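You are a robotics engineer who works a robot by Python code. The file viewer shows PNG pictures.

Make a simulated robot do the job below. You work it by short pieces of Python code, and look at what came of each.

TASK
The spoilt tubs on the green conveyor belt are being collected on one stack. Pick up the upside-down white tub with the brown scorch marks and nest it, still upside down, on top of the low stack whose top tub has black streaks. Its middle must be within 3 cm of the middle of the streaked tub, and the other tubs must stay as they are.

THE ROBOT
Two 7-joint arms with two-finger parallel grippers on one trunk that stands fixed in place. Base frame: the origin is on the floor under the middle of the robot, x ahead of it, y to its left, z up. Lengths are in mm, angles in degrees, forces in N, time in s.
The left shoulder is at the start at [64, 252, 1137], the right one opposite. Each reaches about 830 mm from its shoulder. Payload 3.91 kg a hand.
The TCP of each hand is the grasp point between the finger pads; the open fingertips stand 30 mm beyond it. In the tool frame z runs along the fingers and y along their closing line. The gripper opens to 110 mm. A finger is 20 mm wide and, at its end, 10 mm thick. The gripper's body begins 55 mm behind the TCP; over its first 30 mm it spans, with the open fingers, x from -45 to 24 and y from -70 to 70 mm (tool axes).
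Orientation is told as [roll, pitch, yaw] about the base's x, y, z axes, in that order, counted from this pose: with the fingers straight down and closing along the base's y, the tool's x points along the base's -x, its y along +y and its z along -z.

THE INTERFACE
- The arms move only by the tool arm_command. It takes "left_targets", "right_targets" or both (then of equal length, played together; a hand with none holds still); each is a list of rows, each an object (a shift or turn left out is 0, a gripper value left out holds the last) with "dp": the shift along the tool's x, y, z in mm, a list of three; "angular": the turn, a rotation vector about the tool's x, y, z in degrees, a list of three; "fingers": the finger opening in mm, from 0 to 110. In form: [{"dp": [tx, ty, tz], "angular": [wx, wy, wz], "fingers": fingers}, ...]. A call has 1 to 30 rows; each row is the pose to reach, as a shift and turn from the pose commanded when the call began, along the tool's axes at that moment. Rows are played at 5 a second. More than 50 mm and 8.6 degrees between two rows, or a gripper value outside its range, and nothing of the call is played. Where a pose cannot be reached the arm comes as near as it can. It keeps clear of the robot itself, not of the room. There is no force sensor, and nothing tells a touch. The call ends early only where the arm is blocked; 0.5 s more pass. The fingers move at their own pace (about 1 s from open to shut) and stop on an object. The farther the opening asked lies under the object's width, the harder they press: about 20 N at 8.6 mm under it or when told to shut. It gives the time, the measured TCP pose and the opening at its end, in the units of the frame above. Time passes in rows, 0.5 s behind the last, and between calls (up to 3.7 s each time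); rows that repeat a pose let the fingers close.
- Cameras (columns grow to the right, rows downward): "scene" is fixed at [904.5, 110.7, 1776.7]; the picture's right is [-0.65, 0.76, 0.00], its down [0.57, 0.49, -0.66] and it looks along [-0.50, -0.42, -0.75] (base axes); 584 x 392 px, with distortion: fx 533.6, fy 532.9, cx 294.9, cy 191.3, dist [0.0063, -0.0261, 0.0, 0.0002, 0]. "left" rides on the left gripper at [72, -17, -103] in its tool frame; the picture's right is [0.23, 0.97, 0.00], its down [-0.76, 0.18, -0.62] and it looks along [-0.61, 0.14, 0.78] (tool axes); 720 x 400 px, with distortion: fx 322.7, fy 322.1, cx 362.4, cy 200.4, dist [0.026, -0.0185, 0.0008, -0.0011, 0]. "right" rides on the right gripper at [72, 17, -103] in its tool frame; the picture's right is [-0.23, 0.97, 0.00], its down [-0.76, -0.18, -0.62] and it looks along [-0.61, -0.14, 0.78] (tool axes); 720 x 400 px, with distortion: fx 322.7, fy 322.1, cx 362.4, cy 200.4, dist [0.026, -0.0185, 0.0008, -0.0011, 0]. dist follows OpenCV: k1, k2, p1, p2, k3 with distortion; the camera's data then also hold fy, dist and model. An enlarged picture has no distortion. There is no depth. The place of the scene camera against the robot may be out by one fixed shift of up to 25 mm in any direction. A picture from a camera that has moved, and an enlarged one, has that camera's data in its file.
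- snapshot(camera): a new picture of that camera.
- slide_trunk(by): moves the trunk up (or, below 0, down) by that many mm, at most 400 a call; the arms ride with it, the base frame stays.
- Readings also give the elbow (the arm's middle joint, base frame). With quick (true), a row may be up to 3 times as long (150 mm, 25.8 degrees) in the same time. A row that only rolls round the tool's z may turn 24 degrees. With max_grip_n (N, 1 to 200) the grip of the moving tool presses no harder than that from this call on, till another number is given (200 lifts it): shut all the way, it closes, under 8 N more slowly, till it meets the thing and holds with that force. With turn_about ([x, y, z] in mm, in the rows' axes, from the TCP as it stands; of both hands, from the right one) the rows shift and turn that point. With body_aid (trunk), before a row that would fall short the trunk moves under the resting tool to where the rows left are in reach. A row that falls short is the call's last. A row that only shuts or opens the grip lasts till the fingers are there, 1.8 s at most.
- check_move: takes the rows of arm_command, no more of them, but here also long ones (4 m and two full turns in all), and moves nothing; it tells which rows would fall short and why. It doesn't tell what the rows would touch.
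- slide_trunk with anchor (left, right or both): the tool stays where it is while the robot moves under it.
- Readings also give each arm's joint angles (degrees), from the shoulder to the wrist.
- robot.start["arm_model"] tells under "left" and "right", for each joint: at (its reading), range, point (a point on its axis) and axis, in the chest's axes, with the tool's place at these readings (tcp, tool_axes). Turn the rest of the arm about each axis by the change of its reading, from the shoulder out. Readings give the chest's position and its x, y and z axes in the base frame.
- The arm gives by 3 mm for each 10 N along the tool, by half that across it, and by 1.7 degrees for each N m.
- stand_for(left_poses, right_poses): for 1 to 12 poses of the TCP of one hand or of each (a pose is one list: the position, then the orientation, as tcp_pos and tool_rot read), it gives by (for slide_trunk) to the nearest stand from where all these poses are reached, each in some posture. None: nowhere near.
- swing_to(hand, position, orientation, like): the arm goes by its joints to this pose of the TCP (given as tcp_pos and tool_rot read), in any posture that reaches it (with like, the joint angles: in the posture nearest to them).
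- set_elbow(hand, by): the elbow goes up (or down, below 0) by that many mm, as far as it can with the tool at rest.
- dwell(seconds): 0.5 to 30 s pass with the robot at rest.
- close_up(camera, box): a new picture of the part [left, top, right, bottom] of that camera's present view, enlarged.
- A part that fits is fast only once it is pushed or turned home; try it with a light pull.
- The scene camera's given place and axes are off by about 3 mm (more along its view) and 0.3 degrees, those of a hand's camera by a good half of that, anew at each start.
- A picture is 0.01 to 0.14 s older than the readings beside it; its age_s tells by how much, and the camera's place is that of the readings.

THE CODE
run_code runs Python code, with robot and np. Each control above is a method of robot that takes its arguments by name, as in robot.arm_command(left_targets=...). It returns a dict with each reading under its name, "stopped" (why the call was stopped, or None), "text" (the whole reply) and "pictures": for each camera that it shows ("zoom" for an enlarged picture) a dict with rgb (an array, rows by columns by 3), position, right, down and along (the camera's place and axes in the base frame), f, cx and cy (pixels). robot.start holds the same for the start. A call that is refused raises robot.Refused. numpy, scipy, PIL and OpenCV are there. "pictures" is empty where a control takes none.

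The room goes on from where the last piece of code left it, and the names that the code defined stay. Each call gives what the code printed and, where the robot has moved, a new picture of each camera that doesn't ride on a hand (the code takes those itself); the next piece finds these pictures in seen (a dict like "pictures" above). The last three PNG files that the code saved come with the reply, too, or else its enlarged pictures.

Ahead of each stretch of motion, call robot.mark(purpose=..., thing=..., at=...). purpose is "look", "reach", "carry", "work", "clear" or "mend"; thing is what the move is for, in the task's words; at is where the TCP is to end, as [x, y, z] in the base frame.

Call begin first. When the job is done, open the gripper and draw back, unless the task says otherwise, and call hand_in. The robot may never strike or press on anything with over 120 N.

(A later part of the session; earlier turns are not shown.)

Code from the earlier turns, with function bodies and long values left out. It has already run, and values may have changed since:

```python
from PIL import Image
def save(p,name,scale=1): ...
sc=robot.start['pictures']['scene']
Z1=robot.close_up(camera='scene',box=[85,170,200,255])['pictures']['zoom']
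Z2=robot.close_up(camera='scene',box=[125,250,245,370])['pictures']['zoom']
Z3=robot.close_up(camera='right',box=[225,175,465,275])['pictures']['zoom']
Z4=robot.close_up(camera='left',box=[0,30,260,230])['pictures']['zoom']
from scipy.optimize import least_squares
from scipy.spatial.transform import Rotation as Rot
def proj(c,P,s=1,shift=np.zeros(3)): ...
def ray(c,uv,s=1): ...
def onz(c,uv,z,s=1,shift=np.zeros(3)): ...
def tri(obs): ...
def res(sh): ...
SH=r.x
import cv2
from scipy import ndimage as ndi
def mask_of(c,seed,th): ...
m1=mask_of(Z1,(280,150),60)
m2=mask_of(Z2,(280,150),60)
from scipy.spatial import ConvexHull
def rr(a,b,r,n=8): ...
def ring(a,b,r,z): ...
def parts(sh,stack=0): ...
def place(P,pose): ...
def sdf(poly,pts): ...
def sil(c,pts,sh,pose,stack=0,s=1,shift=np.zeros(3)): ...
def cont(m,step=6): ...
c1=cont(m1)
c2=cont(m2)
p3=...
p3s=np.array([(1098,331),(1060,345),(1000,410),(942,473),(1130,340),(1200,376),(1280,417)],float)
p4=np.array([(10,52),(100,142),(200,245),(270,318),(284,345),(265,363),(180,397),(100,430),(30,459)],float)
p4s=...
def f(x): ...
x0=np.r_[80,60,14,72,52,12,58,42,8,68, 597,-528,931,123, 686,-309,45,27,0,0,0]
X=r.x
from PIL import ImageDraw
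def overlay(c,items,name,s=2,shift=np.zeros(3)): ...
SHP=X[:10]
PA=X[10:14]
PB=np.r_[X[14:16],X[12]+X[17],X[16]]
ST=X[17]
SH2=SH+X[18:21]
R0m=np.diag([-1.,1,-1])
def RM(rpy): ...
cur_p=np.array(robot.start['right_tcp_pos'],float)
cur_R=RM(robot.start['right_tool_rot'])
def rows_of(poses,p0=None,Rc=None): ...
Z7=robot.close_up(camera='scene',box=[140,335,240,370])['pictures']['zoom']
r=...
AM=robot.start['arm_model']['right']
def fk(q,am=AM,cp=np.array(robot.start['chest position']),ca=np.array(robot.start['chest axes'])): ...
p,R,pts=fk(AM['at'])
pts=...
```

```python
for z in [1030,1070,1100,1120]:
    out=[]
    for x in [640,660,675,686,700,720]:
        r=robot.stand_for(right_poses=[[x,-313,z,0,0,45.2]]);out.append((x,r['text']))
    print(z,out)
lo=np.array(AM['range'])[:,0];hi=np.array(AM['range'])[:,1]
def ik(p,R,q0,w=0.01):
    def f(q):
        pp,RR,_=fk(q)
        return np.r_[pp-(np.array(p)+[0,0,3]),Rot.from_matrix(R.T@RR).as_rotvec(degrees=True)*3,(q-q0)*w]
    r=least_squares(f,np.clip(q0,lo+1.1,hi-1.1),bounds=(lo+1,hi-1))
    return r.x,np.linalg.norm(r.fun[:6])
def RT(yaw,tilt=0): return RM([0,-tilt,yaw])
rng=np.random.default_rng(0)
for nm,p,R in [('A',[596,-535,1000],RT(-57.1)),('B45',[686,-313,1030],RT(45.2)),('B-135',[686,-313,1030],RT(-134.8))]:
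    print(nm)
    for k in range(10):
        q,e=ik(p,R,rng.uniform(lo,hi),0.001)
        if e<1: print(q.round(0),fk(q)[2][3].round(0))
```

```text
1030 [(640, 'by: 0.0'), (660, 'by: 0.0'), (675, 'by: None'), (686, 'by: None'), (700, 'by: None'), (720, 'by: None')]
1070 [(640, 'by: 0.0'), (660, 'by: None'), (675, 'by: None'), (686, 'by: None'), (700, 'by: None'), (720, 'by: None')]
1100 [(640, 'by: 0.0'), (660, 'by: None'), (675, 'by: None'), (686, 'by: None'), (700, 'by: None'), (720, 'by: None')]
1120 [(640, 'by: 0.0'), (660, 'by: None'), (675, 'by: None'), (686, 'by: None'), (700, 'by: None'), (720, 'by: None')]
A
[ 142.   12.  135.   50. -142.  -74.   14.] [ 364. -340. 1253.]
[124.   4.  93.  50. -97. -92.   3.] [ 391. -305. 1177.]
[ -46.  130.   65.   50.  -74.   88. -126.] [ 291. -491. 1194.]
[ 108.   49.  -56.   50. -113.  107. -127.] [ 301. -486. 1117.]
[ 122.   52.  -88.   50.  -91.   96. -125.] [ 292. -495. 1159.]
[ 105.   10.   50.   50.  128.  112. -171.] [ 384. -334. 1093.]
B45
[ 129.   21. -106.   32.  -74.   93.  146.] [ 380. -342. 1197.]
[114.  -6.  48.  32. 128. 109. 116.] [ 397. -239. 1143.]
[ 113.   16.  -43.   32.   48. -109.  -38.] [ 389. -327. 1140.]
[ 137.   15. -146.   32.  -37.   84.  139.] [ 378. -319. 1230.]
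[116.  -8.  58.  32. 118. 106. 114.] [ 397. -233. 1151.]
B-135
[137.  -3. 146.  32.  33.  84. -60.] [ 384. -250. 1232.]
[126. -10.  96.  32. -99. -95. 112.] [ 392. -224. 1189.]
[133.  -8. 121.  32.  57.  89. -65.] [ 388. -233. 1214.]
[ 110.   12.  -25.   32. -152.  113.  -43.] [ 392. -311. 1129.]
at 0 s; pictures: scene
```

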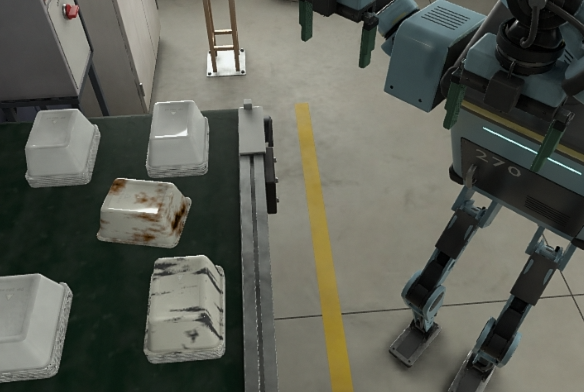

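```python
def rows_of(poses,p0=None,Rc=None):
    p0=cur_p if p0 is None else p0;Rc=cur_R if Rc is None else Rc
    rows=[]
    for q in poses:
        p,R=q[0],q[1]
        if np.isscalar(R): R=RM([0,0,R])
        row={'dp':(Rc.T@(np.array(p)-p0)).tolist(),'angular':Rot.from_matrix(Rc.T@R).as_rotvec(degrees=True).tolist()}
        if len(q)>2 and q[2] is not None: row['fingers']=float(q[2])
        rows.append(row)
    return rows
for d in [610,620,628,634,640,646,655]:
    h=np.sqrt(d*d-85**2)
    p=[63+h*.707,-252-h*.707,1030]
    r=robot.check_move(right_targets=rows_of([([400,-520,1150],-45),(p,-90)]));print(d,r['text'])
for p in [[676,-313,1030],[686,-313,1030],[692,-313,1030],[686,-313,1060],[686,-313,1080]]:
    r=robot.check_move(right_targets=rows_of([([596,-535,1050],-57),(p,-134.8)]));print(p,r['text'])
```

```text
610 every row is in reach
620 every row is in reach
628 every row is in reach
634 every row is in reach
640 every row is in reach
646 right hand would fall short: row 2 (row 2: the arm is stretched; short by 3.0 mm and 1.0 degrees; no clear posture reaches the last pose from here; it does with the tool turned by [-11.0, -11.0, 0.0] degrees about the base axes; with body_aid the robot looks for a place from which the rows are in reach)
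655 right hand would fall short: row 2 (row 2: the arm is stretched; short by 14.0 mm and 2.0 degrees; no clear posture reaches the last pose from here; it does with the tool turned by [0.0, -30.0, 0.0] degrees about the base axes; with body_aid the robot looks for a place from which the rows are in reach)
[676, -313, 1030] right hand would fall short: row 2 (row 2: joint 2 at its end (1 is at the shoulder); short by 55.0 mm and 18.0 degrees; another posture of the arm reaches the last pose; with body_aid the robot looks for a place from which the rows are in reach)
[686, -313, 1030] right hand would fall short: row 2 (row 2: joint 2 at its end (1 is at the shoulder); short by 71.0 mm and 24.0 degrees; another posture of the arm reaches the last pose; with body_aid the robot looks for a place from which the rows are in reach)
[692, -313, 1030] right hand would fall short: row 2 (row 2: joint 2 at its end (1 is at the shoulder); short by 81.0 mm and 25.0 degrees; another posture of the arm reaches the last pose; with body_aid the robot looks for a place from which the rows are in reach)
[686, -313, 1060] right hand would fall short: row 2 (row 2: joint 2 at its end (1 is at the shoulder); short by 80.0 mm and 25.0 degrees; another posture of the arm reaches the last pose; with body_aid the robot looks for a place from which the rows are in reach)
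[686, -313, 1080] right hand would fall short: row 2 (row 2: joint 2 at its end (1 is at the shoulder); short by 85.0 mm and 27.0 degrees; another posture of the arm reaches the last pose; with body_aid the robot looks for a place from which the rows are in reach)
at 0 s; pictures: scene
```

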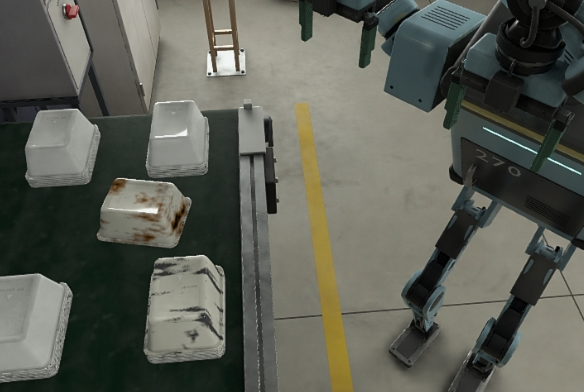

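```python
q0=np.array(AM['at'])
PRE=np.array([596,-535,1095.]);
for like in [[122,52,-88,50,-91,96,-125],[135,50,-110,45,-75,92,-122],[150,42,-135,45,-50,85,-125],[108,49,-56,50,-113,107,-127]]:
    q1,e=ik(PRE,RT(-57.1),np.array(like,float),0.01)
    print('target',q1.round(0),round(e,1))
    for s in np.linspace(0,1,11):
        p,R,pts=fk(q0+(q1-q0)*s)
        a=cur_p;b=PRE;u=(b-a)/np.linalg.norm(b-a);t=np.clip((p-a)@u,0,np.linalg.norm(b-a))
        print('  ',p.round(0),'off',round(np.linalg.norm(p-a-t*u)),'toolz',R[:,2].round(2),'elbow',pts[3].round(0),'wrist',pts[5].round(0))
```

```text
target [ 132.   46.  -88.   40.  -93.  106. -129.] 0.0
   [ 276. -332. 1269.] off 3 toolz [ 0.  0. -1.] elbow [  66. -522. 1335.] wrist [ 276. -332. 1459.]
   [ 298. -398. 1273.] off 53 toolz [ 0.11  0.16 -0.98] elbow [  47. -548. 1293.] wrist [ 278. -429. 1460.]
   [ 319. -463. 1257.] off 95 toolz [ 0.19  0.3  -0.94] elbow [  43. -567. 1247.] wrist [ 283. -520. 1435.]
   [ 344. -516. 1223.] off 122 toolz [ 0.24  0.4  -0.88] elbow [  54. -580. 1202.] wrist [ 298. -593. 1391.]
   [ 377. -551. 1177.] off 131 toolz [ 0.26  0.48 -0.84] elbow [  79. -585. 1164.] wrist [ 328. -642. 1337.]
   [ 417. -565. 1128.] off 124 toolz [ 0.23  0.52 -0.82] elbow [ 115. -582. 1136.] wrist [ 373. -664. 1284.]
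   [ 461. -562. 1086.] off 107 toolz [ 0.18  0.53 -0.83] elbow [ 158. -572. 1121.] wrist [ 426. -662. 1244.]
   [ 504. -549. 1057.] off 88 toolz [ 0.11  0.48 -0.87] elbow [ 203. -555. 1122.] wrist [ 482. -641. 1222.]
   [ 542. -536. 1047.] off 69 toolz [ 0.05  0.38 -0.92] elbow [ 245. -532. 1137.] wrist [ 532. -608. 1222.]
   [ 574. -530. 1059.] off 43 toolz [ 0.01  0.22 -0.98] elbow [ 281. -505. 1165.] wrist [ 572. -571. 1244.]
   [ 596. -535. 1098.] off 3 toolz [ 0.  0. -1.] elbow [ 306. -473. 1204.] wrist [ 596. -535. 1288.]
target [ 140.   45. -111.   40.  -77.  100. -130.] 0.0
   [ 276. -332. 1269.] off 3 toolz [ 0.  0. -1.] elbow [  66. -522. 1335.] wrist [ 276. -332. 1459.]
   [ 297. -397. 1268.] off 50 toolz [ 0.08  0.2  -0.98] elbow [  46. -548. 1291.] wrist [ 282. -435. 1454.]
   [ 319. -459. 1246.] off 88 toolz [ 0.15  0.36 -0.92] elbow [  42. -568. 1244.] wrist [ 291. -528. 1421.]
   [ 347. -507. 1206.] off 110 toolz [ 0.19  0.49 -0.85] elbow [  54. -581. 1198.] wrist [ 311. -599. 1368.]
   [ 383. -533. 1156.] off 114 toolz [ 0.19  0.58 -0.79] elbow [  82. -585. 1159.] wrist [ 347. -643. 1306.]
   [ 426. -538. 1105.] off 106 toolz [ 0.16  0.62 -0.76] elbow [ 120. -581. 1133.] wrist [ 396. -657. 1250.]
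   [ 470. -528. 1062.] off 97 toolz [ 0.1   0.62 -0.77] elbow [ 165. -570. 1122.] wrist [ 451. -647. 1209.]
   [ 512. -514. 1035.] off 93 toolz [ 0.04  0.57 -0.82] elbow [ 210. -552. 1128.] wrist [ 504. -621. 1191.]
   [ 548. -505. 1027.] off 85 toolz [-0.01  0.44 -0.9 ] elbow [ 251. -529. 1149.] wrist [ 549. -590. 1197.]
   [ 577. -512. 1046.] off 57 toolz [-0.02  0.25 -0.97] elbow [ 282. -501. 1184.] wrist [ 581. -560. 1230.]
   [ 596. -535. 1098.] off 3 toolz [ 0.  0. -1.] elbow [ 300. -470. 1228.] wrist [ 596. -535. 1288.]
target [ 149.   41. -139.   40.  -55.   92. -133.] 0.0
   [ 276. -332. 1269.] off 3 toolz [ 0.  0. -1.] elbow [  66. -522. 1335.] wrist [ 276. -332. 1459.]
   [ 297. -396. 1261.] off 46 toolz [ 0.05  0.25 -0.97] elbow [  45. -550. 1288.] wrist [ 288. -443. 1445.]
   [ 321. -453. 1230.] off 79 toolz [ 0.09  0.46 -0.89] elbow [  43. -571. 1236.] wrist [ 303. -539. 1398.]
   [ 353. -491. 1182.] off 94 toolz [ 0.11  0.61 -0.78] elbow [  59. -583. 1188.] wrist [ 332. -607. 1330.]
   [ 394. -504. 1125.] off 96 toolz [ 0.1   0.71 -0.69] elbow [  91. -585. 1149.] wrist [ 375. -639. 1256.]
   [ 438. -495. 1070.] off 100 toolz [ 0.05  0.76 -0.65] elbow [ 135. -578. 1125.] wrist [ 429. -639. 1194.]
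   [ 481. -475. 1026.] off 116 toolz [-0.02  0.75 -0.66] elbow [ 183. -564. 1119.] wrist [ 485. -617. 1152.]
   [ 519. -459.  999.] off 133 toolz [-0.08  0.67 -0.74] elbow [ 229. -543. 1133.] wrist [ 534. -587. 1139.]
   [ 552. -461.  995.] off 129 toolz [-0.1   0.52 -0.85] elbow [ 266. -516. 1163.] wrist [ 572. -560. 1155.]
   [ 580. -487. 1024.] off 87 toolz [-0.08  0.3  -0.95] elbow [ 291. -487. 1207.] wrist [ 594. -544. 1205.]
   [ 596. -535. 1098.] off 3 toolz [ 0.  0. -1.] elbow [ 299. -456. 1259.] wrist [ 596. -535. 1288.]
target [ 122.   44.  -59.   40. -115.  114. -131.] 0.0
   [ 276. -332. 1269.] off 3 toolz [ 0.  0. -1.] elbow [  66. -522. 1335.] wrist [ 276. -332. 1459.]
   [ 299. -400. 1279.] off 57 toolz [ 0.14  0.13 -0.98] elbow [  49. -548. 1293.] wrist [ 273. -424. 1466.]
   [ 319. -469. 1271.] off 105 toolz [ 0.25  0.22 -0.94] elbow [  46. -567. 1248.] wrist [ 272. -511. 1450.]
   [ 341. -529. 1243.] off 139 toolz [ 0.31  0.3  -0.9 ] elbow [  57. -580. 1203.] wrist [ 282. -585. 1414.]
   [ 370. -573. 1201.] off 155 toolz [ 0.34  0.35 -0.87] elbow [  81. -585. 1164.] wrist [ 306. -639. 1367.]
   [ 407. -596. 1155.] off 153 toolz [ 0.32  0.39 -0.86] elbow [ 115. -582. 1134.] wrist [ 346. -670. 1319.]
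   [ 450. -600. 1112.] off 135 toolz [ 0.28  0.4  -0.87] elbow [ 157. -572. 1115.] wrist [ 397. -676. 1279.]
   [ 494. -589. 1081.] off 107 toolz [ 0.2   0.38 -0.9 ] elbow [ 202. -555. 1111.] wrist [ 455. -661. 1253.]
   [ 535. -570. 1066.] off 74 toolz [ 0.12  0.3  -0.94] elbow [ 247. -531. 1120.] wrist [ 511. -628. 1245.]
   [ 570. -551. 1071.] off 39 toolz [ 0.05  0.18 -0.98] elbow [ 286. -501. 1142.] wrist [ 560. -585. 1258.]
   [ 596. -535. 1098.] off 3 toolz [ 0.  0. -1.] elbow [ 317. -466. 1175.] wrist [ 596. -535. 1288.]
at 0 s; pictures: none, as the robot has not moved
```

```python
def finger_pts(p,R,w=110):
    loc=np.array([[sx*10,sy*(w/2+10),30] for sx in(-1,1) for sy in(-1,1)]+[[x,y,-55] for x in(-45,24) for y in(-90,90)])
    return loc@R.T+p
for P1,tilt in [([560,-520,1160],0),([560,-520,1160],10),([550,-510,1180],0),([550,-510,1180],10),([570,-520,1160],15)]:
  for like in [[122,52,-88,50,-91,96,-125],[135,50,-110,45,-75,92,-122]]:
    R1=RT(-57.1,tilt)
    q1,e=ik(P1,R1,np.array(like,float),0.01)
    zs=[];offs=[]
    for s in np.linspace(0,1,41):
        p,R,pts=fk(q0+(q1-q0)*s);zs.append(finger_pts(p,R)[:,2].min())
        a=cur_p;b=np.array(P1);u=(b-a)/np.linalg.norm(b-a);t=np.clip((p-a)@u,0,np.linalg.norm(b-a));offs.append(np.linalg.norm(p-a-t*u))
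    print(P1,tilt,q1.round(0),round(e,1),'min z',round(min(zs)),'off',round(max(offs)),R1[:,2].round(2))
    # camera view
    cam=np.array(P1)+R1@[72,17,-103]
    loc=(place(np.vstack(parts(SHP)),PA)-cam)@R1
    print('    fwd angle range',np.degrees(np.arctan2(-loc[:,0],loc[:,2])).min().round(),np.degrees(np.arctan2(-loc[:,0],loc[:,2])).max().round())
```

```text
[560, -520, 1160] 0 [ 139.   51.  -88.   51.  -91.  114. -123.] 0.0 min z 1052 off 129 [ 0.  0. -1.]
    fwd angle range 4.0 32.0
[560, -520, 1160] 0 [ 149.   50. -110.   51.  -77.  107. -123.] 0.0 min z 1035 off 116 [ 0.  0. -1.]
    fwd angle range 4.0 32.0
[560, -520, 1160] 10 [ 139.   55.  -87.   63.  -98.  110. -117.] 0.0 min z 1063 off 124 [ 0.09 -0.15 -0.98]
    fwd angle range -2.0 26.0
[560, -520, 1160] 10 [ 152.   54. -111.   63.  -85.  102. -117.] 0.0 min z 1045 off 110 [ 0.09 -0.15 -0.98]
    fwd angle range -2.0 26.0
[550, -510, 1180] 0 [ 145.   51.  -95.   53.  -86.  114. -120.] 0.0 min z 1061 off 127 [ 0.  0. -1.]
    fwd angle range 6.0 32.0
[550, -510, 1180] 0 [ 152.   50. -109.   53.  -77.  109. -121.] 0.0 min z 1050 off 119 [ 0.  0. -1.]
    fwd angle range 6.0 32.0
[550, -510, 1180] 10 [ 141.   55.  -86.   65.  -97.  113. -116.] 0.0 min z 1076 off 127 [ 0.09 -0.15 -0.98]
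    fwd angle range -1.0 26.0
[550, -510, 1180] 10 [ 154.   54. -110.   65.  -84.  105. -116.] 0.0 min z 1059 off 114 [ 0.09 -0.15 -0.98]
    fwd angle range -1.0 26.0
[570, -520, 1160] 15 [ 139.   55.  -87.   66. -101.  108. -116.] 0.0 min z 1061 off 125 [ 0.14 -0.22 -0.97]
    fwd angle range -7.0 22.0
[570, -520, 1160] 15 [ 152.   54. -111.   66.  -89.   99. -116.] 0.0 min z 1042 off 111 [ 0.14 -0.22 -0.97]
    fwd angle range -7.0 22.0
at 0 s; pictures: none, as the robot has not moved
```

```python
P1=[550,-505,1190];R1=RT(-57.1,12)
q1,e=ik(P1,R1,np.array([141,56,-84,67,-99,112,-115.]),0.01)
zs=[finger_pts(*fk(q0+(q1-q0)*s)[:2])[:,2].min() for s in np.linspace(0,1,41)]
print(q1.round(1),e,min(zs))
assert e<1 and min(zs)>1075
rpy=Rot.from_matrix(R1@R0m).as_euler('xyz',degrees=True);print(rpy)
robot.mark(purpose='reach',thing='upside-down white tub with the brown scorch marks',at=P1)
r=robot.swing_to(hand='right',position=P1,orientation=rpy.tolist(),like=q1.tolist())
print(r['text'])
cur_p=np.array(P1,float);cur_R=R1
H1=robot.snapshot(camera='right')['pictures']['right']
overlay(H1,[(SHP,PA,0),(SHP,PB,ST)],'h1.png')
```

```text
[ 141.3   54.6  -85.    66.6  -98.8  114.  -114.8] 0.0001444403265198957 1081.7991144412326
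[  0.  -12.  -57.1]
time: 4.9
left_tcp_pos: [366.0, -15.8, 1310.1]
left_tool_rot: [0.0, 0.1, 0.0]
left_grip_width: 110.0
left_joint angles: [156.6, 4.7, -73.0, 74.7, 126.7, -115.6, 84.8]
left_elbow: [315.5, 249.1, 1352.7]
right_tcp_pos: [550.3, -504.8, 1191.6]
right_tool_rot: [-0.1, -11.7, -56.9]
right_grip_width: 109.8
right_joint angles: [144.1, 54.4, -88.7, 66.1, -96.7, 113.0, -115.1]
right_elbow: [258.6, -504.8, 1232.7]
trunk travel left (down, up): [-400.0, 114.0]
chest position: [47.1, 0.0, 1141.0]
chest axes: [[0.89, -0.0001, -0.456], [0.0, 1.0, -0.0002], [0.456, 0.0002, 0.89]]
at 5 s; pictures: scene, h1.png
```

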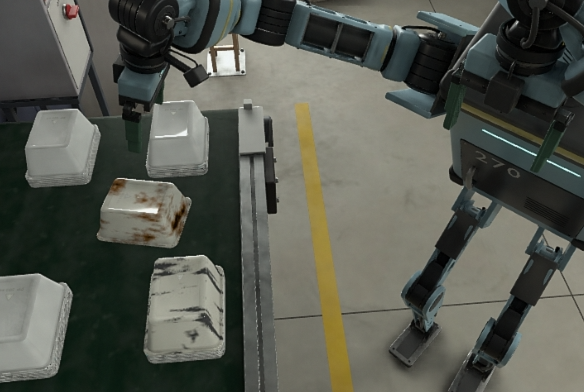

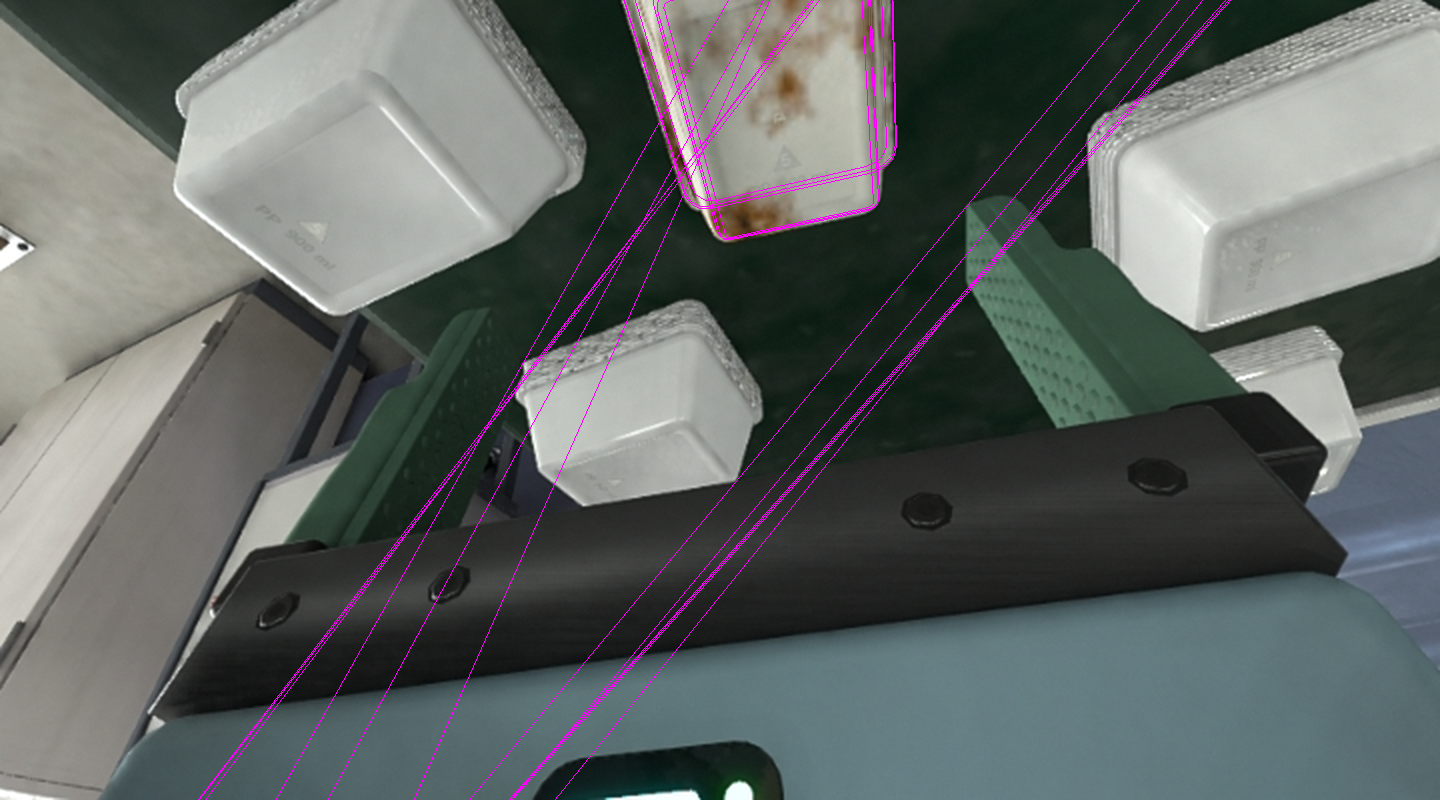

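```python
last=r
H2=robot.close_up(camera='right',box=[290,0,470,130])['pictures']['zoom']
g=H2['rgb'].astype(float)
m=ndi.binary_fill_holes(ndi.binary_closing(np.pad(g[...,0]>50,5,mode='edge'),iterations=2))[5:-5,5:-5]
l,n=ndi.label(m);m=l==l[150,360]
ch=cont(m,5);ch=ch[ch[:,1]>3]
def f(x): return np.r_[sil(H2,ch,SHP,[x[0],x[1],PA[2],x[2]])]
rr_=least_squares(f,[PA[0],PA[1],PA[3]],loss='soft_l1');print(rr_.x,np.abs(rr_.fun).mean())
def f(x): return np.r_[sil(H2,ch,SHP,x)]
rr2=least_squares(f,PA,loss='soft_l1');print(rr2.x,np.abs(rr2.fun).mean())
overlay(H2,[(SHP,PA,0)],'h2.png')
def lean(yaw,t,dirn=-6):
    # fingers lean outward (toward azimuth dirn) by t degrees
    ax=np.array([np.sin(np.radians(dirn)),-np.cos(np.radians(dirn)),0])
    return Rot.from_rotvec(ax*np.radians(t)).as_matrix()@RM([0,0,yaw])
print(lean(0,10)[:,2])
poses=[([585,-528,1110],RT(-57.1,4)),([596,-535,1050],-57.1),([596,-535,1000],-57.1),([596,-535,1050],-57.1),([605,-490,1105],lean(-75,2)),([640,-400,1115],lean(-110,6)),([676,-313,1112],lean(-134.8,8)),([680,-313,1080],lean(-134.8,5)),([686,-313.5,1030],-134.8),([684,-313.5,1065],lean(-134.8,3)),([620,-310,1120],lean(-134.8,8))]
print(robot.check_move(right_targets=rows_of(poses))['text'])
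```

```text
[ 596.32828804 -537.27353358  122.60831992] 0.752677948404549
[ 596.83062912 -538.17359102  930.72037071  122.75224287] 0.49506958192960393
[ 0.17269691 -0.01815118 -0.98480775]
every row is in reach
at 5 s; pictures: scene, h2.png
```

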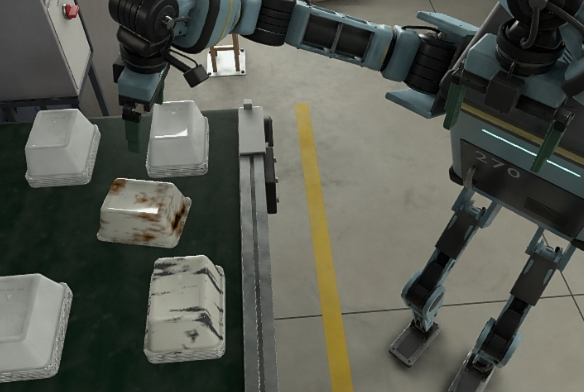

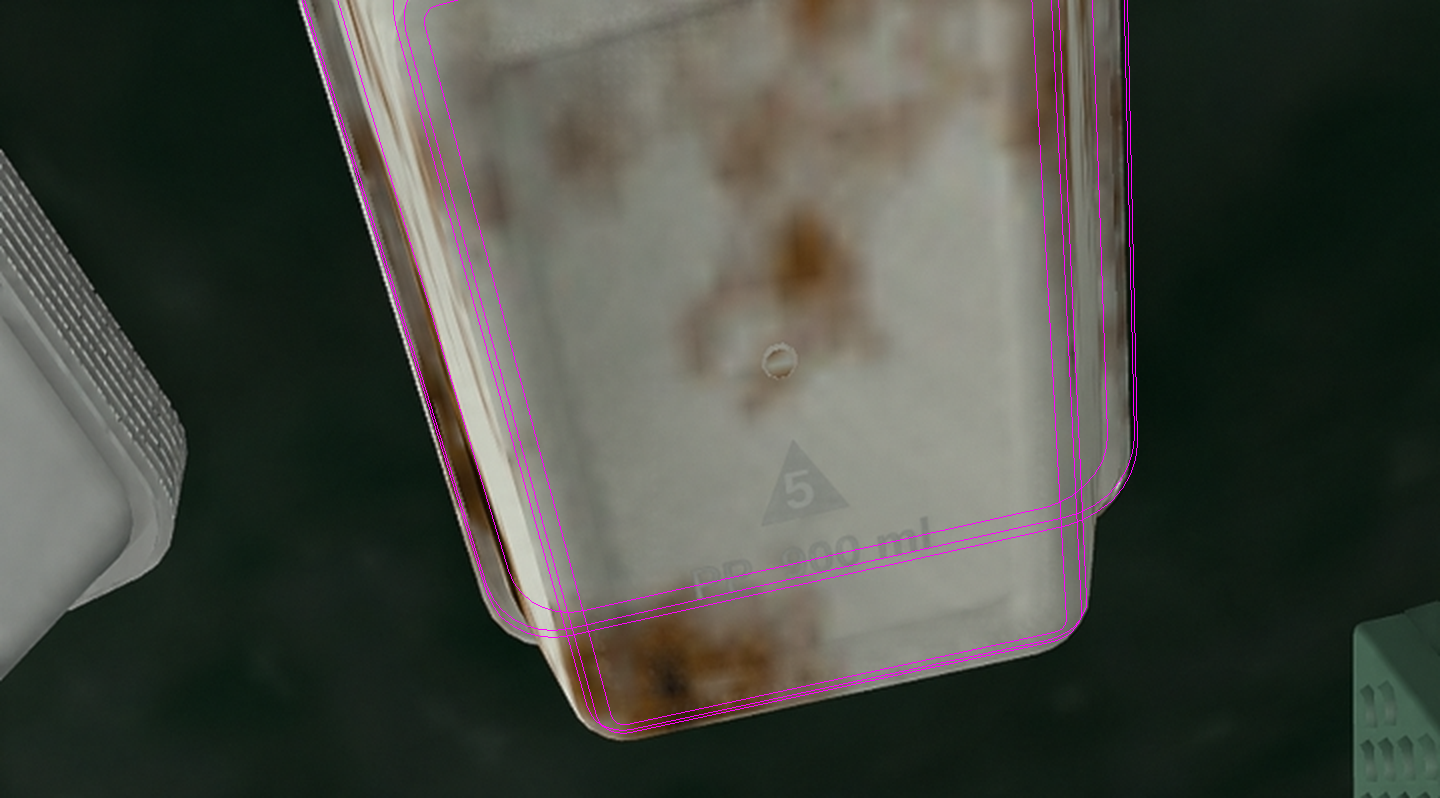

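```python
from scipy.spatial.transform import Slerp
def bez(P,t):
    P=[np.array(p,float) for p in P]
    while len(P)>1: P=[a*(1-t)+b*t for a,b in zip(P[:-1],P[1:])]
    return P[0]
def sm(t): t=np.clip(t,0,1);return t*t*(3-2*t)
def slerp(Ra,Rb,t): return Slerp([0,1],Rot.from_matrix([Ra,Rb]))(float(np.clip(t,0,1))).as_matrix()
def go(poses,**kw):
    global cur_p,cur_R,last
    r=robot.arm_command(right_targets=rows_of(poses),**kw);last=r
    cur_p=np.array(poses[-1][0],float);R=poses[-1][1];cur_R=RM([0,0,R]) if np.isscalar(R) else R
    print({k:r[k] for k in ['stopped','time','right_tcp_pos','right_tool_rot','right_grip_width','right_joint angles','chest position']})
    return r
G=np.array([596.4,-537,999.]);YA=-57.3;RG=RM([0,0,YA])
N=11;poses=[]
for i in range(1,N+1):
    t=sm(i/N)*0.7+0.3*(1-(1-i/N)**2)
    p=bez([cur_p,G+[0,0,120],G+[0,0,90],G+[0,0,45],G],t)
    poses.append((p,slerp(cur_R,RG,t/0.7),110))
print(np.array([p[0] for p in poses]).round(1))
print(robot.check_move(right_targets=rows_of(poses))['text'])
robot.mark(purpose='reach',thing='upside-down white tub with the brown scorch marks',at=G.tolist())
r=go(poses)
err=np.array(r['right_tcp_pos'])-G;print(err)
H3=robot.snapshot(camera='right')['pictures']['right'];overlay(H3,[(SHP,[596.4,-537,932,122.7],0)],'h3.png')
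if r['stopped'] is None and np.linalg.norm(err)<4:
    r=go([(G,RG,0)],max_grip_n=12)
    H4=robot.snapshot(camera='right')['pictures']['right'];save(H4,'h4.png',2)
    Z8=robot.close_up(camera='scene',box=[85,150,200,255])['pictures']['zoom'];save(Z8,'z8.png',2)
```

```text
[[ 561.4 -512.9 1171.7]
 [ 573.3 -521.1 1149.9]
 [ 583.2 -527.9 1127.4]
 [ 589.9 -532.5 1105.2]
 [ 593.8 -535.2 1083.7]
 [ 595.6 -536.4 1062.9]
 [ 596.2 -536.9 1043.3]
 [ 596.4 -537.  1025.9]
 [ 596.4 -537.  1011.7]
 [ 596.4 -537.  1002.4]
 [ 596.4 -537.   999. ]]
every row is in reach
{'stopped': None, 'time': 7.5, 'right_tcp_pos': [596.4, -538.4, 998.3], 'right_tool_rot': [0.2, 0.0, -57.2], 'right_grip_width': 109.8, 'right_joint angles': [122.1, 51.9, -89.9, 49.4, -90.2, 95.4, -125.2], 'chest position': [45.3, 1.7, 1145.9]}
[ 0.  -1.4 -0.7]
{'stopped': None, 'time': 9.6, 'right_tcp_pos': [595.8, -537.8, 1000.3], 'right_tool_rot': [0.2, 0.0, -57.3], 'right_grip_width': 91.2, 'right_joint angles': [122.3, 51.7, -89.9, 49.2, -90.2, 95.6, -125.3], 'chest position': [45.3, 1.6, 1145.9]}
at 10 s; pictures: scene, h3.png, h4.png, z8.png
```

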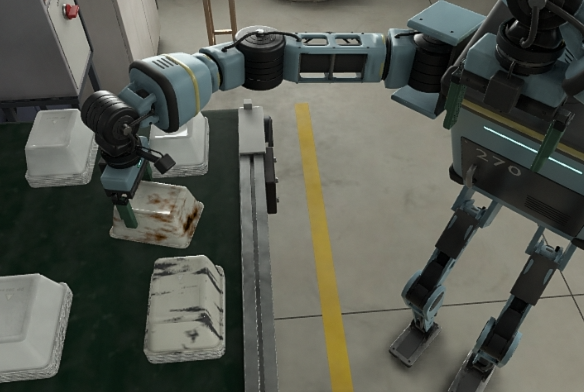

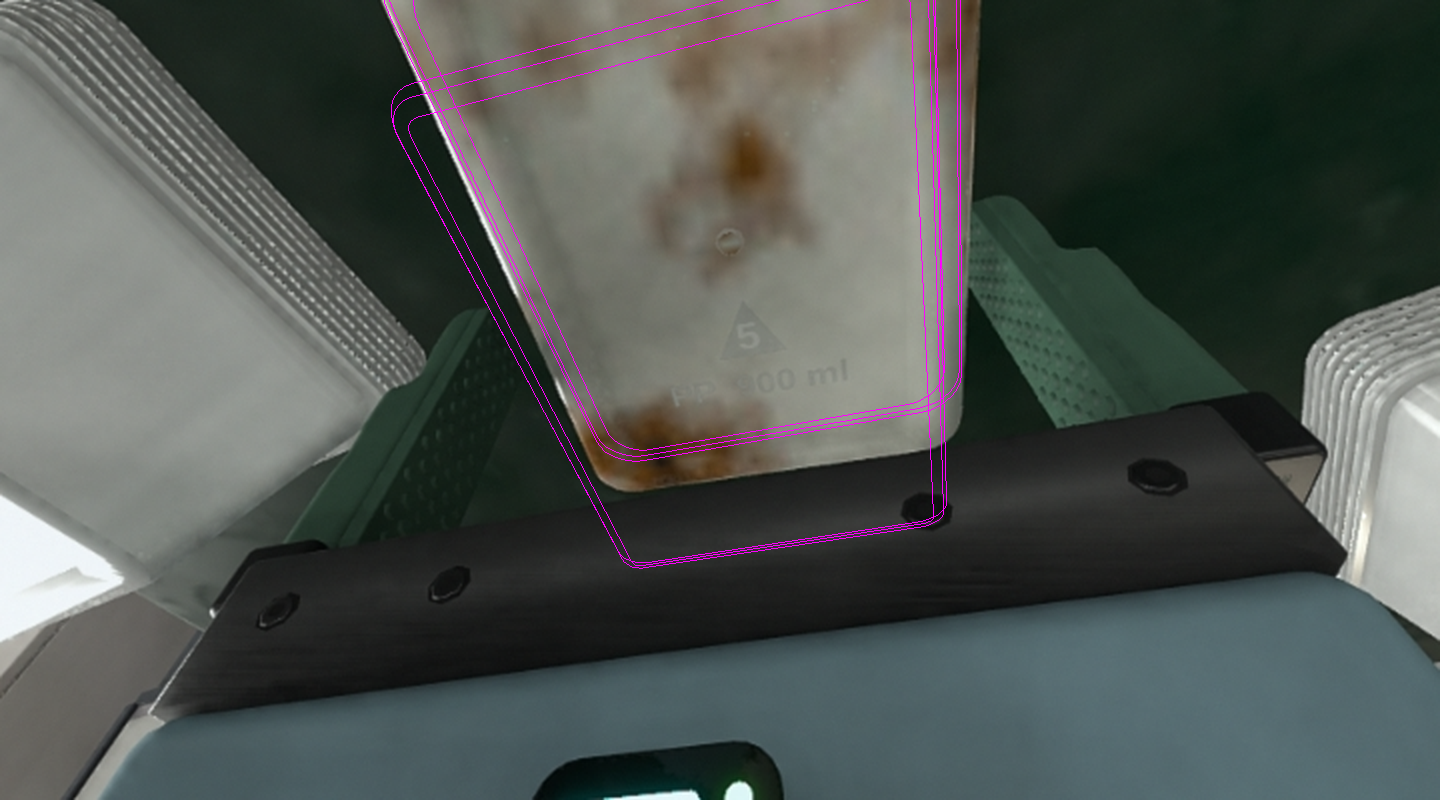

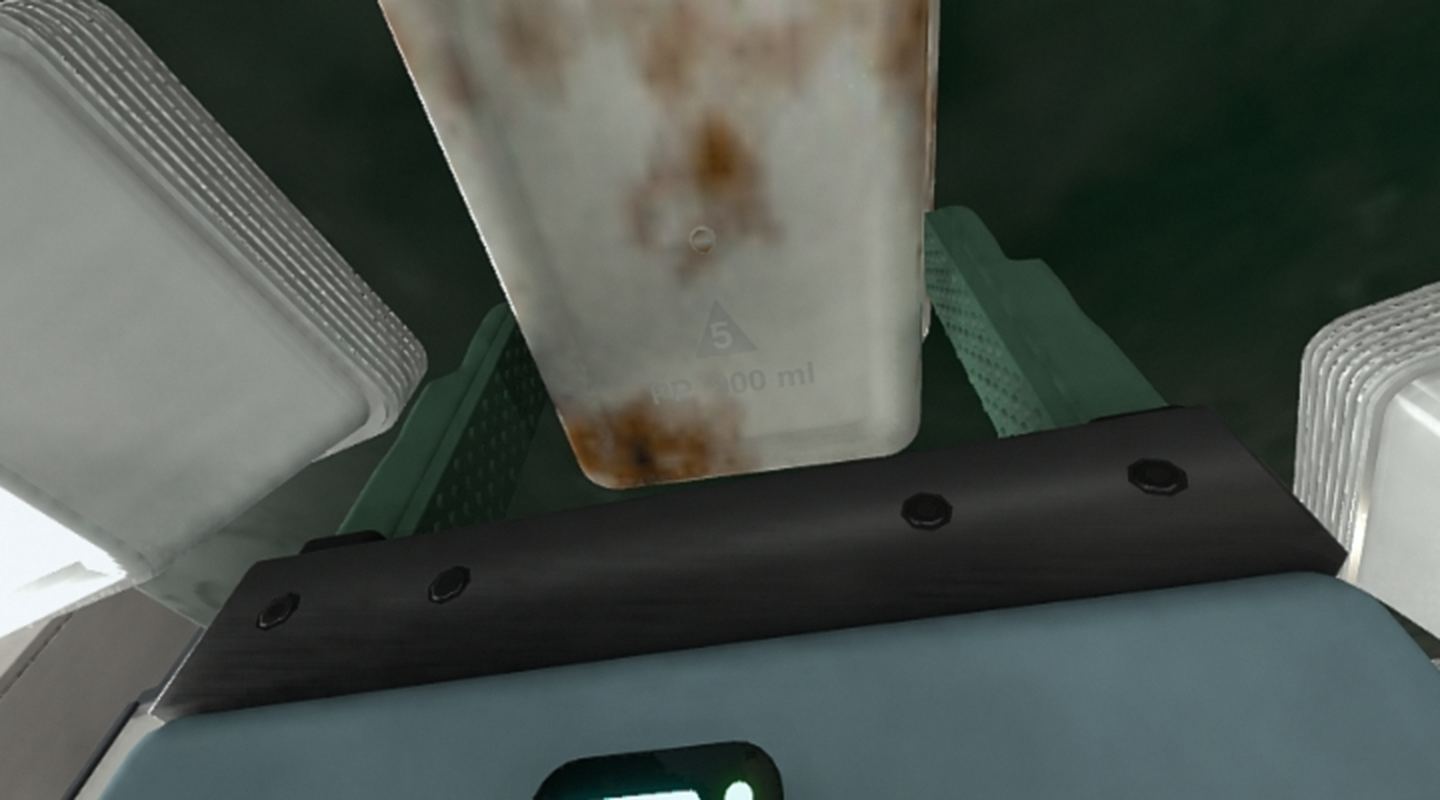

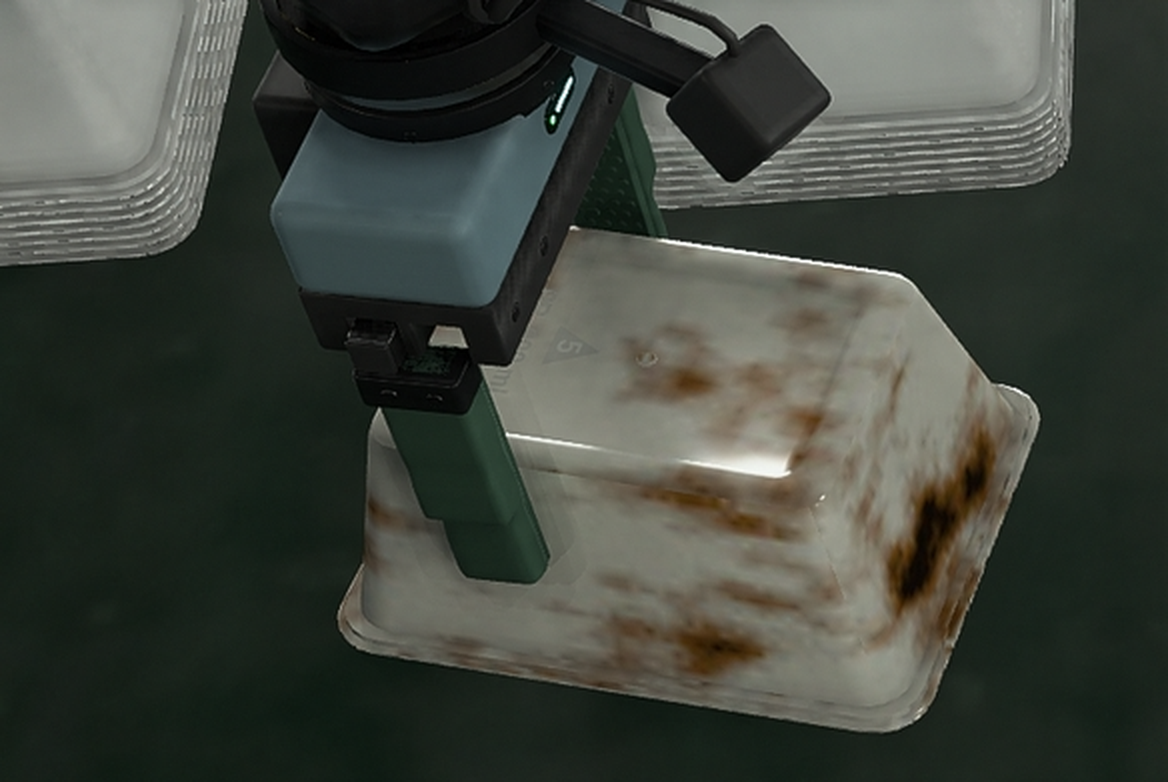

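```python
S1=seen['scene']
a=sc['rgb'].astype(float);b=S1['rgb'].astype(float)
d=np.abs(ndi.gaussian_filter(a.mean(2),1)-ndi.gaussian_filter(b.mean(2),1))
Image.fromarray(np.clip(d*4,0,255).astype(np.uint8)).resize((1168,784)).save('diff.png')
Z9=robot.close_up(camera='scene',box=[125,250,245,370])['pictures']['zoom']
c9=cont(mask_of(Z9,(280,150),60))
rb=least_squares(lambda x: sil(Z9,c9,SHP,[x[0],x[1],PB[2],x[2]],ST,1,SH2),[PB[0],PB[1],PB[3]],loss='soft_l1');print('B',rb.x,PB,np.abs(rb.fun).mean())
p8=np.array([(600,231),(750,252),(890,272),(950,330),(1015,387),(1040,420),(1000,530),(930,700),(885,732),(700,704),(500,671),(370,651),(339,620),(355,577),(366,500),(369,430)],float)
ph4=np.array([(380,0),(440,140),(500,280),(560,410),(585,470),(615,489),(750,474),(890,456),(918,425),(921,370),(938,50)],float)
def f(x): return np.r_[sil(Z8,p8,SHP,x,0,2,SH2)*.2,sil(H4,ph4,SHP,x,0,2)*.2]
ra=least_squares(f,[585,-518,932,122.7]);print('A',ra.x,ra.fun.round(1))
ra6=least_squares(f,np.r_[ra.x,0,0]);print('A6',ra6.x,ra6.fun.round(1))
print('in tool',RM(last['right_tool_rot']).T@(ra.x[:3]-last['right_tcp_pos']))
overlay(Z8,[(SHP,ra.x,0)],'o8.png',2,SH2);overlay(H4,[(SHP,ra.x,0)],'o4.png')
```

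```text
B [ 685.97991387 -313.49997949   45.17132557] [ 685.96640427 -313.51585371  958.51607058   45.18035948] 2.042324358654599
A [ 583.14437689 -516.2014194   928.90313457  117.80462362] [-1.  -0.1  0.6 -0.2 -0.6 -0.7  0.1  0.6 -3.9 -5.4 -4.5 -3.6 -1.6 -0.4 -1.2 -0.4 -2.  -2.3 -2.6 -3.6 -2.8  1.4  1.1  0.5  0.6  0.7 -3.1]
A6 [ 581.98613796 -517.04752447  929.47717     117.25825813    2.88980961   -0.63888304] [-1.  -0.2  0.6 -0.2 -2.8 -0.3  0.7  0.9 -3.8 -5.5 -4.5 -3.6 -0.9  0.1 -1.6 -0.5 -1.  -1.5 -2.  -3.2 -3.2  0.1  0.7  0.8  0.1 -0.2 -1.5]
in tool [25.01251634  0.76935303 71.39998597]
at 10 s; pictures: diff.png, o8.png, o4.png
```

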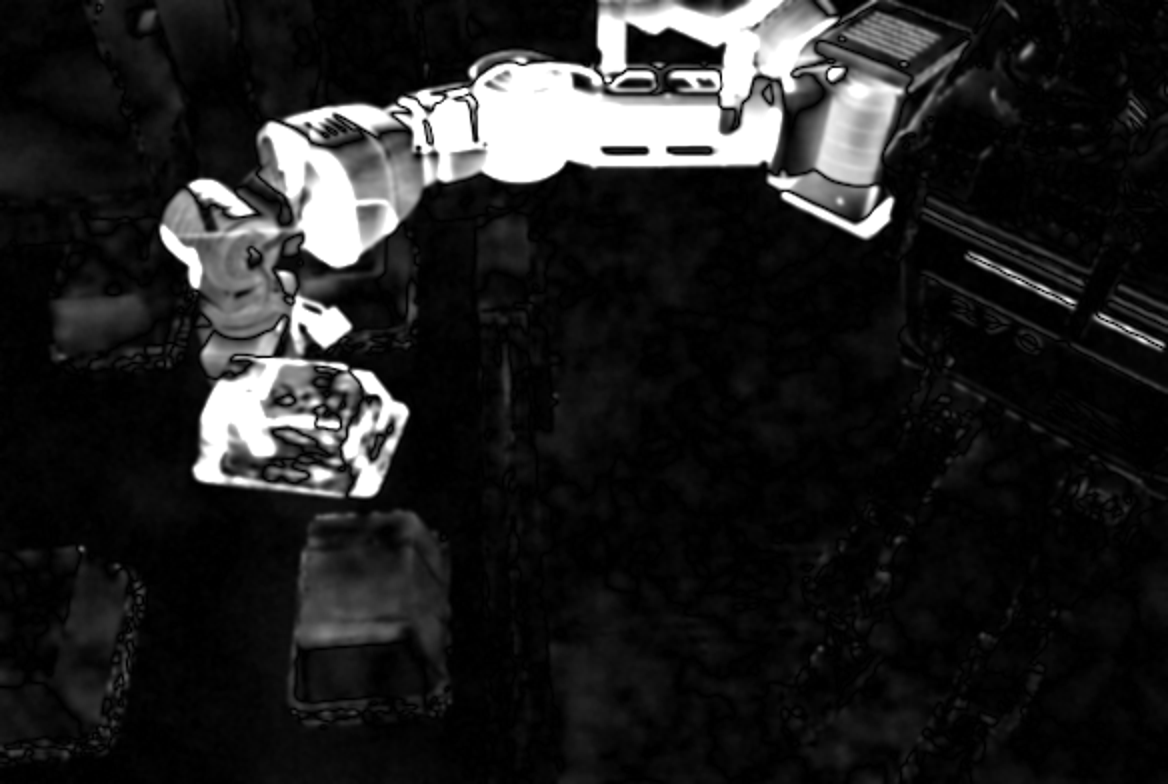

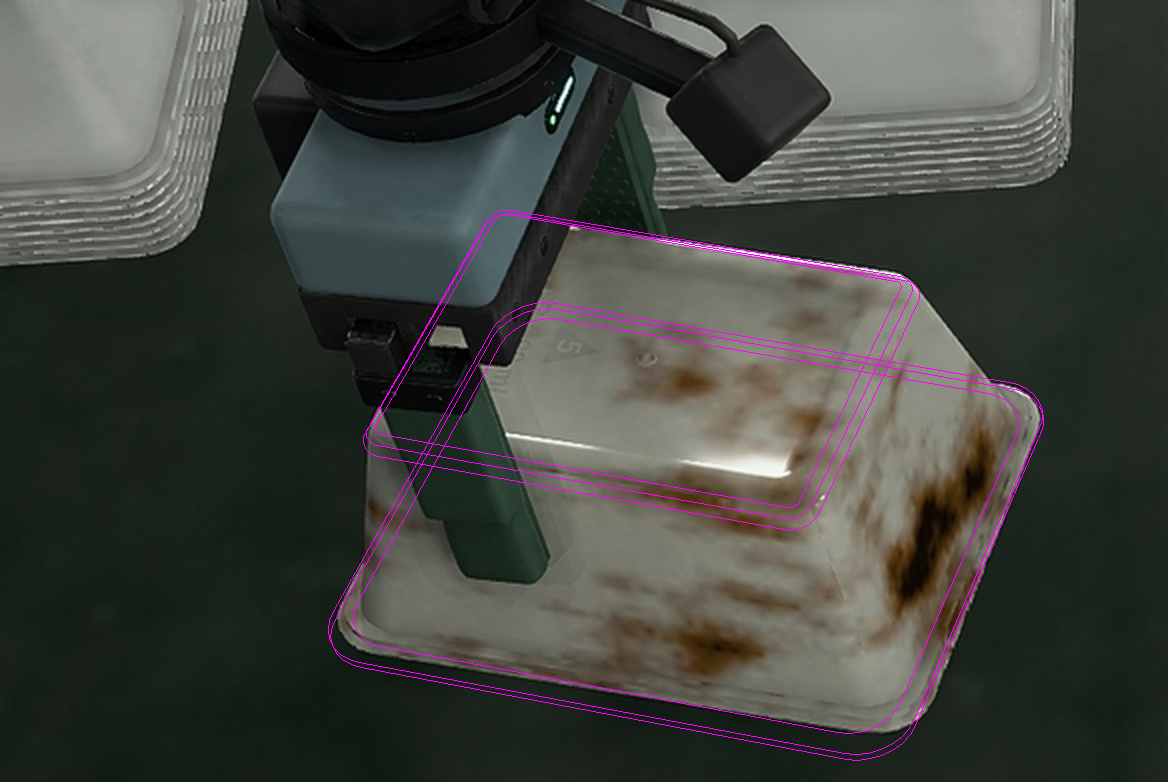

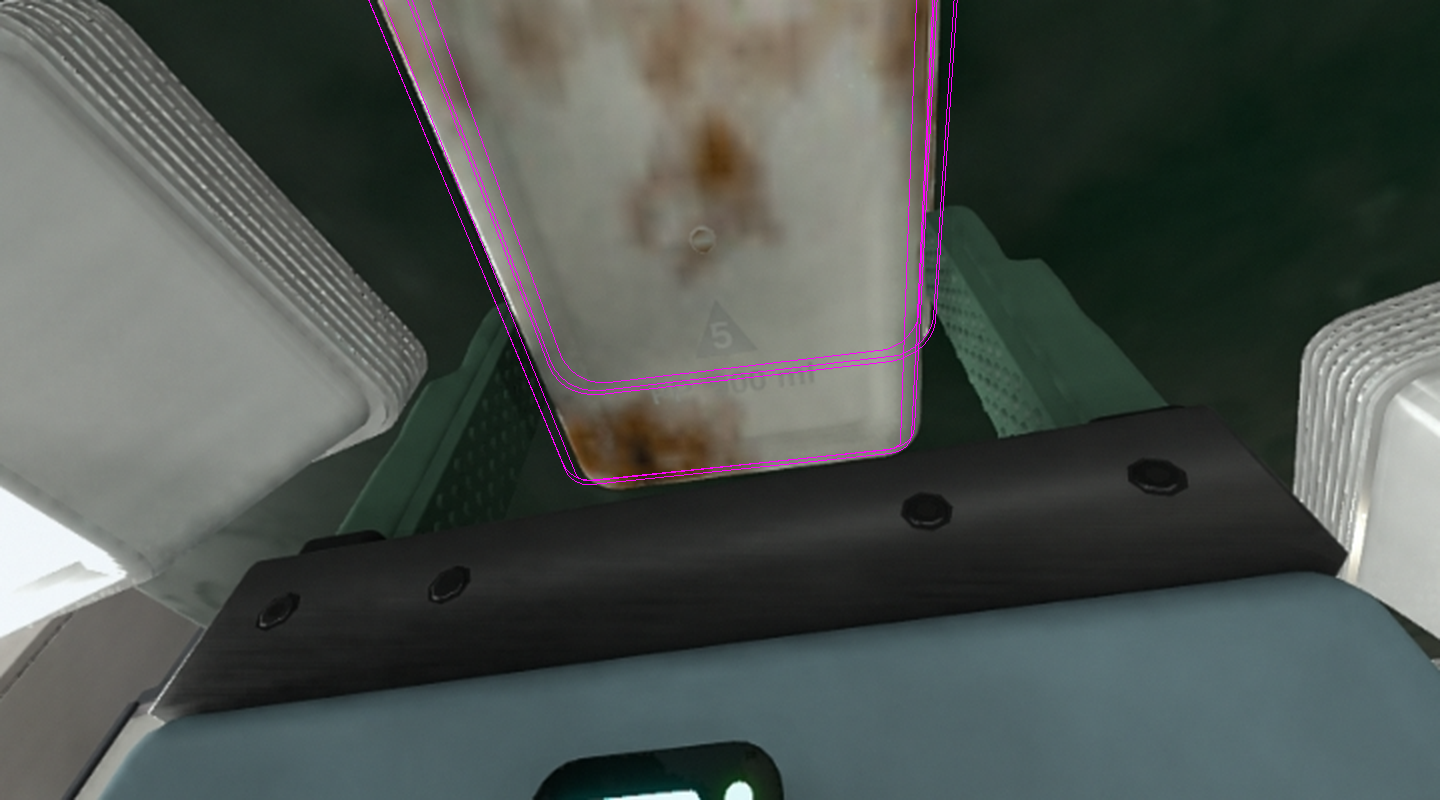

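```python
def sil2(c,pts,pose,sy,s=2,shift=np.zeros(3),sx=1,sz=1):
    return np.min([sdf(proj(c,place(P*[sx,sy,sz],pose),s,shift),pts) for P in parts(SHP)],0)
def f(x): return np.r_[sil2(Z8,p8,x[:4],x[4],2,SH2,x[5])*.2,sil2(H4,ph4,x[:4],x[4],2,np.zeros(3),x[5])*.2]
ra=least_squares(f,[585,-518,932,122.7,.95,1]);print('A',ra.x,ra.fun.round(1))
ph3=np.array([(385,0),(450,145),(515,290),(570,415),(597,475),(630,491),(780,472),(935,449),(962,420),(970,250),(979,50)],float)
r3=least_squares(lambda x: sil2(H3,ph3,[x[0],x[1],931,x[2]],x[3])*.2,[585,-518,122.7,1]);print('open',r3.x,r3.fun.round(1))
print('in tool',RM(last['right_tool_rot']).T@(ra.x[:3]-last['right_tcp_pos']))
Z10=robot.close_up(camera='scene',box=[100,170,215,255])['pictures']['zoom']
im=Image.fromarray(Z10['rgb']).resize((1168,782),Image.LANCZOS);d=ImageDraw.Draw(im)
for P in parts(SHP):
    for k in range(0,len(P),32):
        q=proj(Z10,place(P[k:k+32]*[ra.x[5],ra.x[4],1],ra.x[:4]),2,SH2);d.line([tuple(v) for v in np.vstack([q,q[:1]])],fill=(255,0,255),width=1)
im.save('o10.png');save(Z10,'z10.png',2)
```

```text
A [ 583.28931356 -513.59470846  933.6621537   119.56901845    0.91280372    0.99931356] [ 0.1  0.2  0.3  0.2  0.2  0.2  0.1 -0.6  0.1 -0.2 -0.4 -0.2  0.1  0.1  0.5  0.5 -0.2  0.   0.2 -0.3 -0.1 -0.7 -0.3 -0.4  0.1  0.6 -0.5]
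open [ 587.27845255 -512.4542159   120.58771568    0.99199224] [-0.1 -0.1 -0.   0.2  0.2 -0.2  0.2 -0.1  0.7 -0.3 -0.3]
in tool [27.12779106  2.31617191 66.64633728]
at 10 s; pictures: o10.png, z10.png
```

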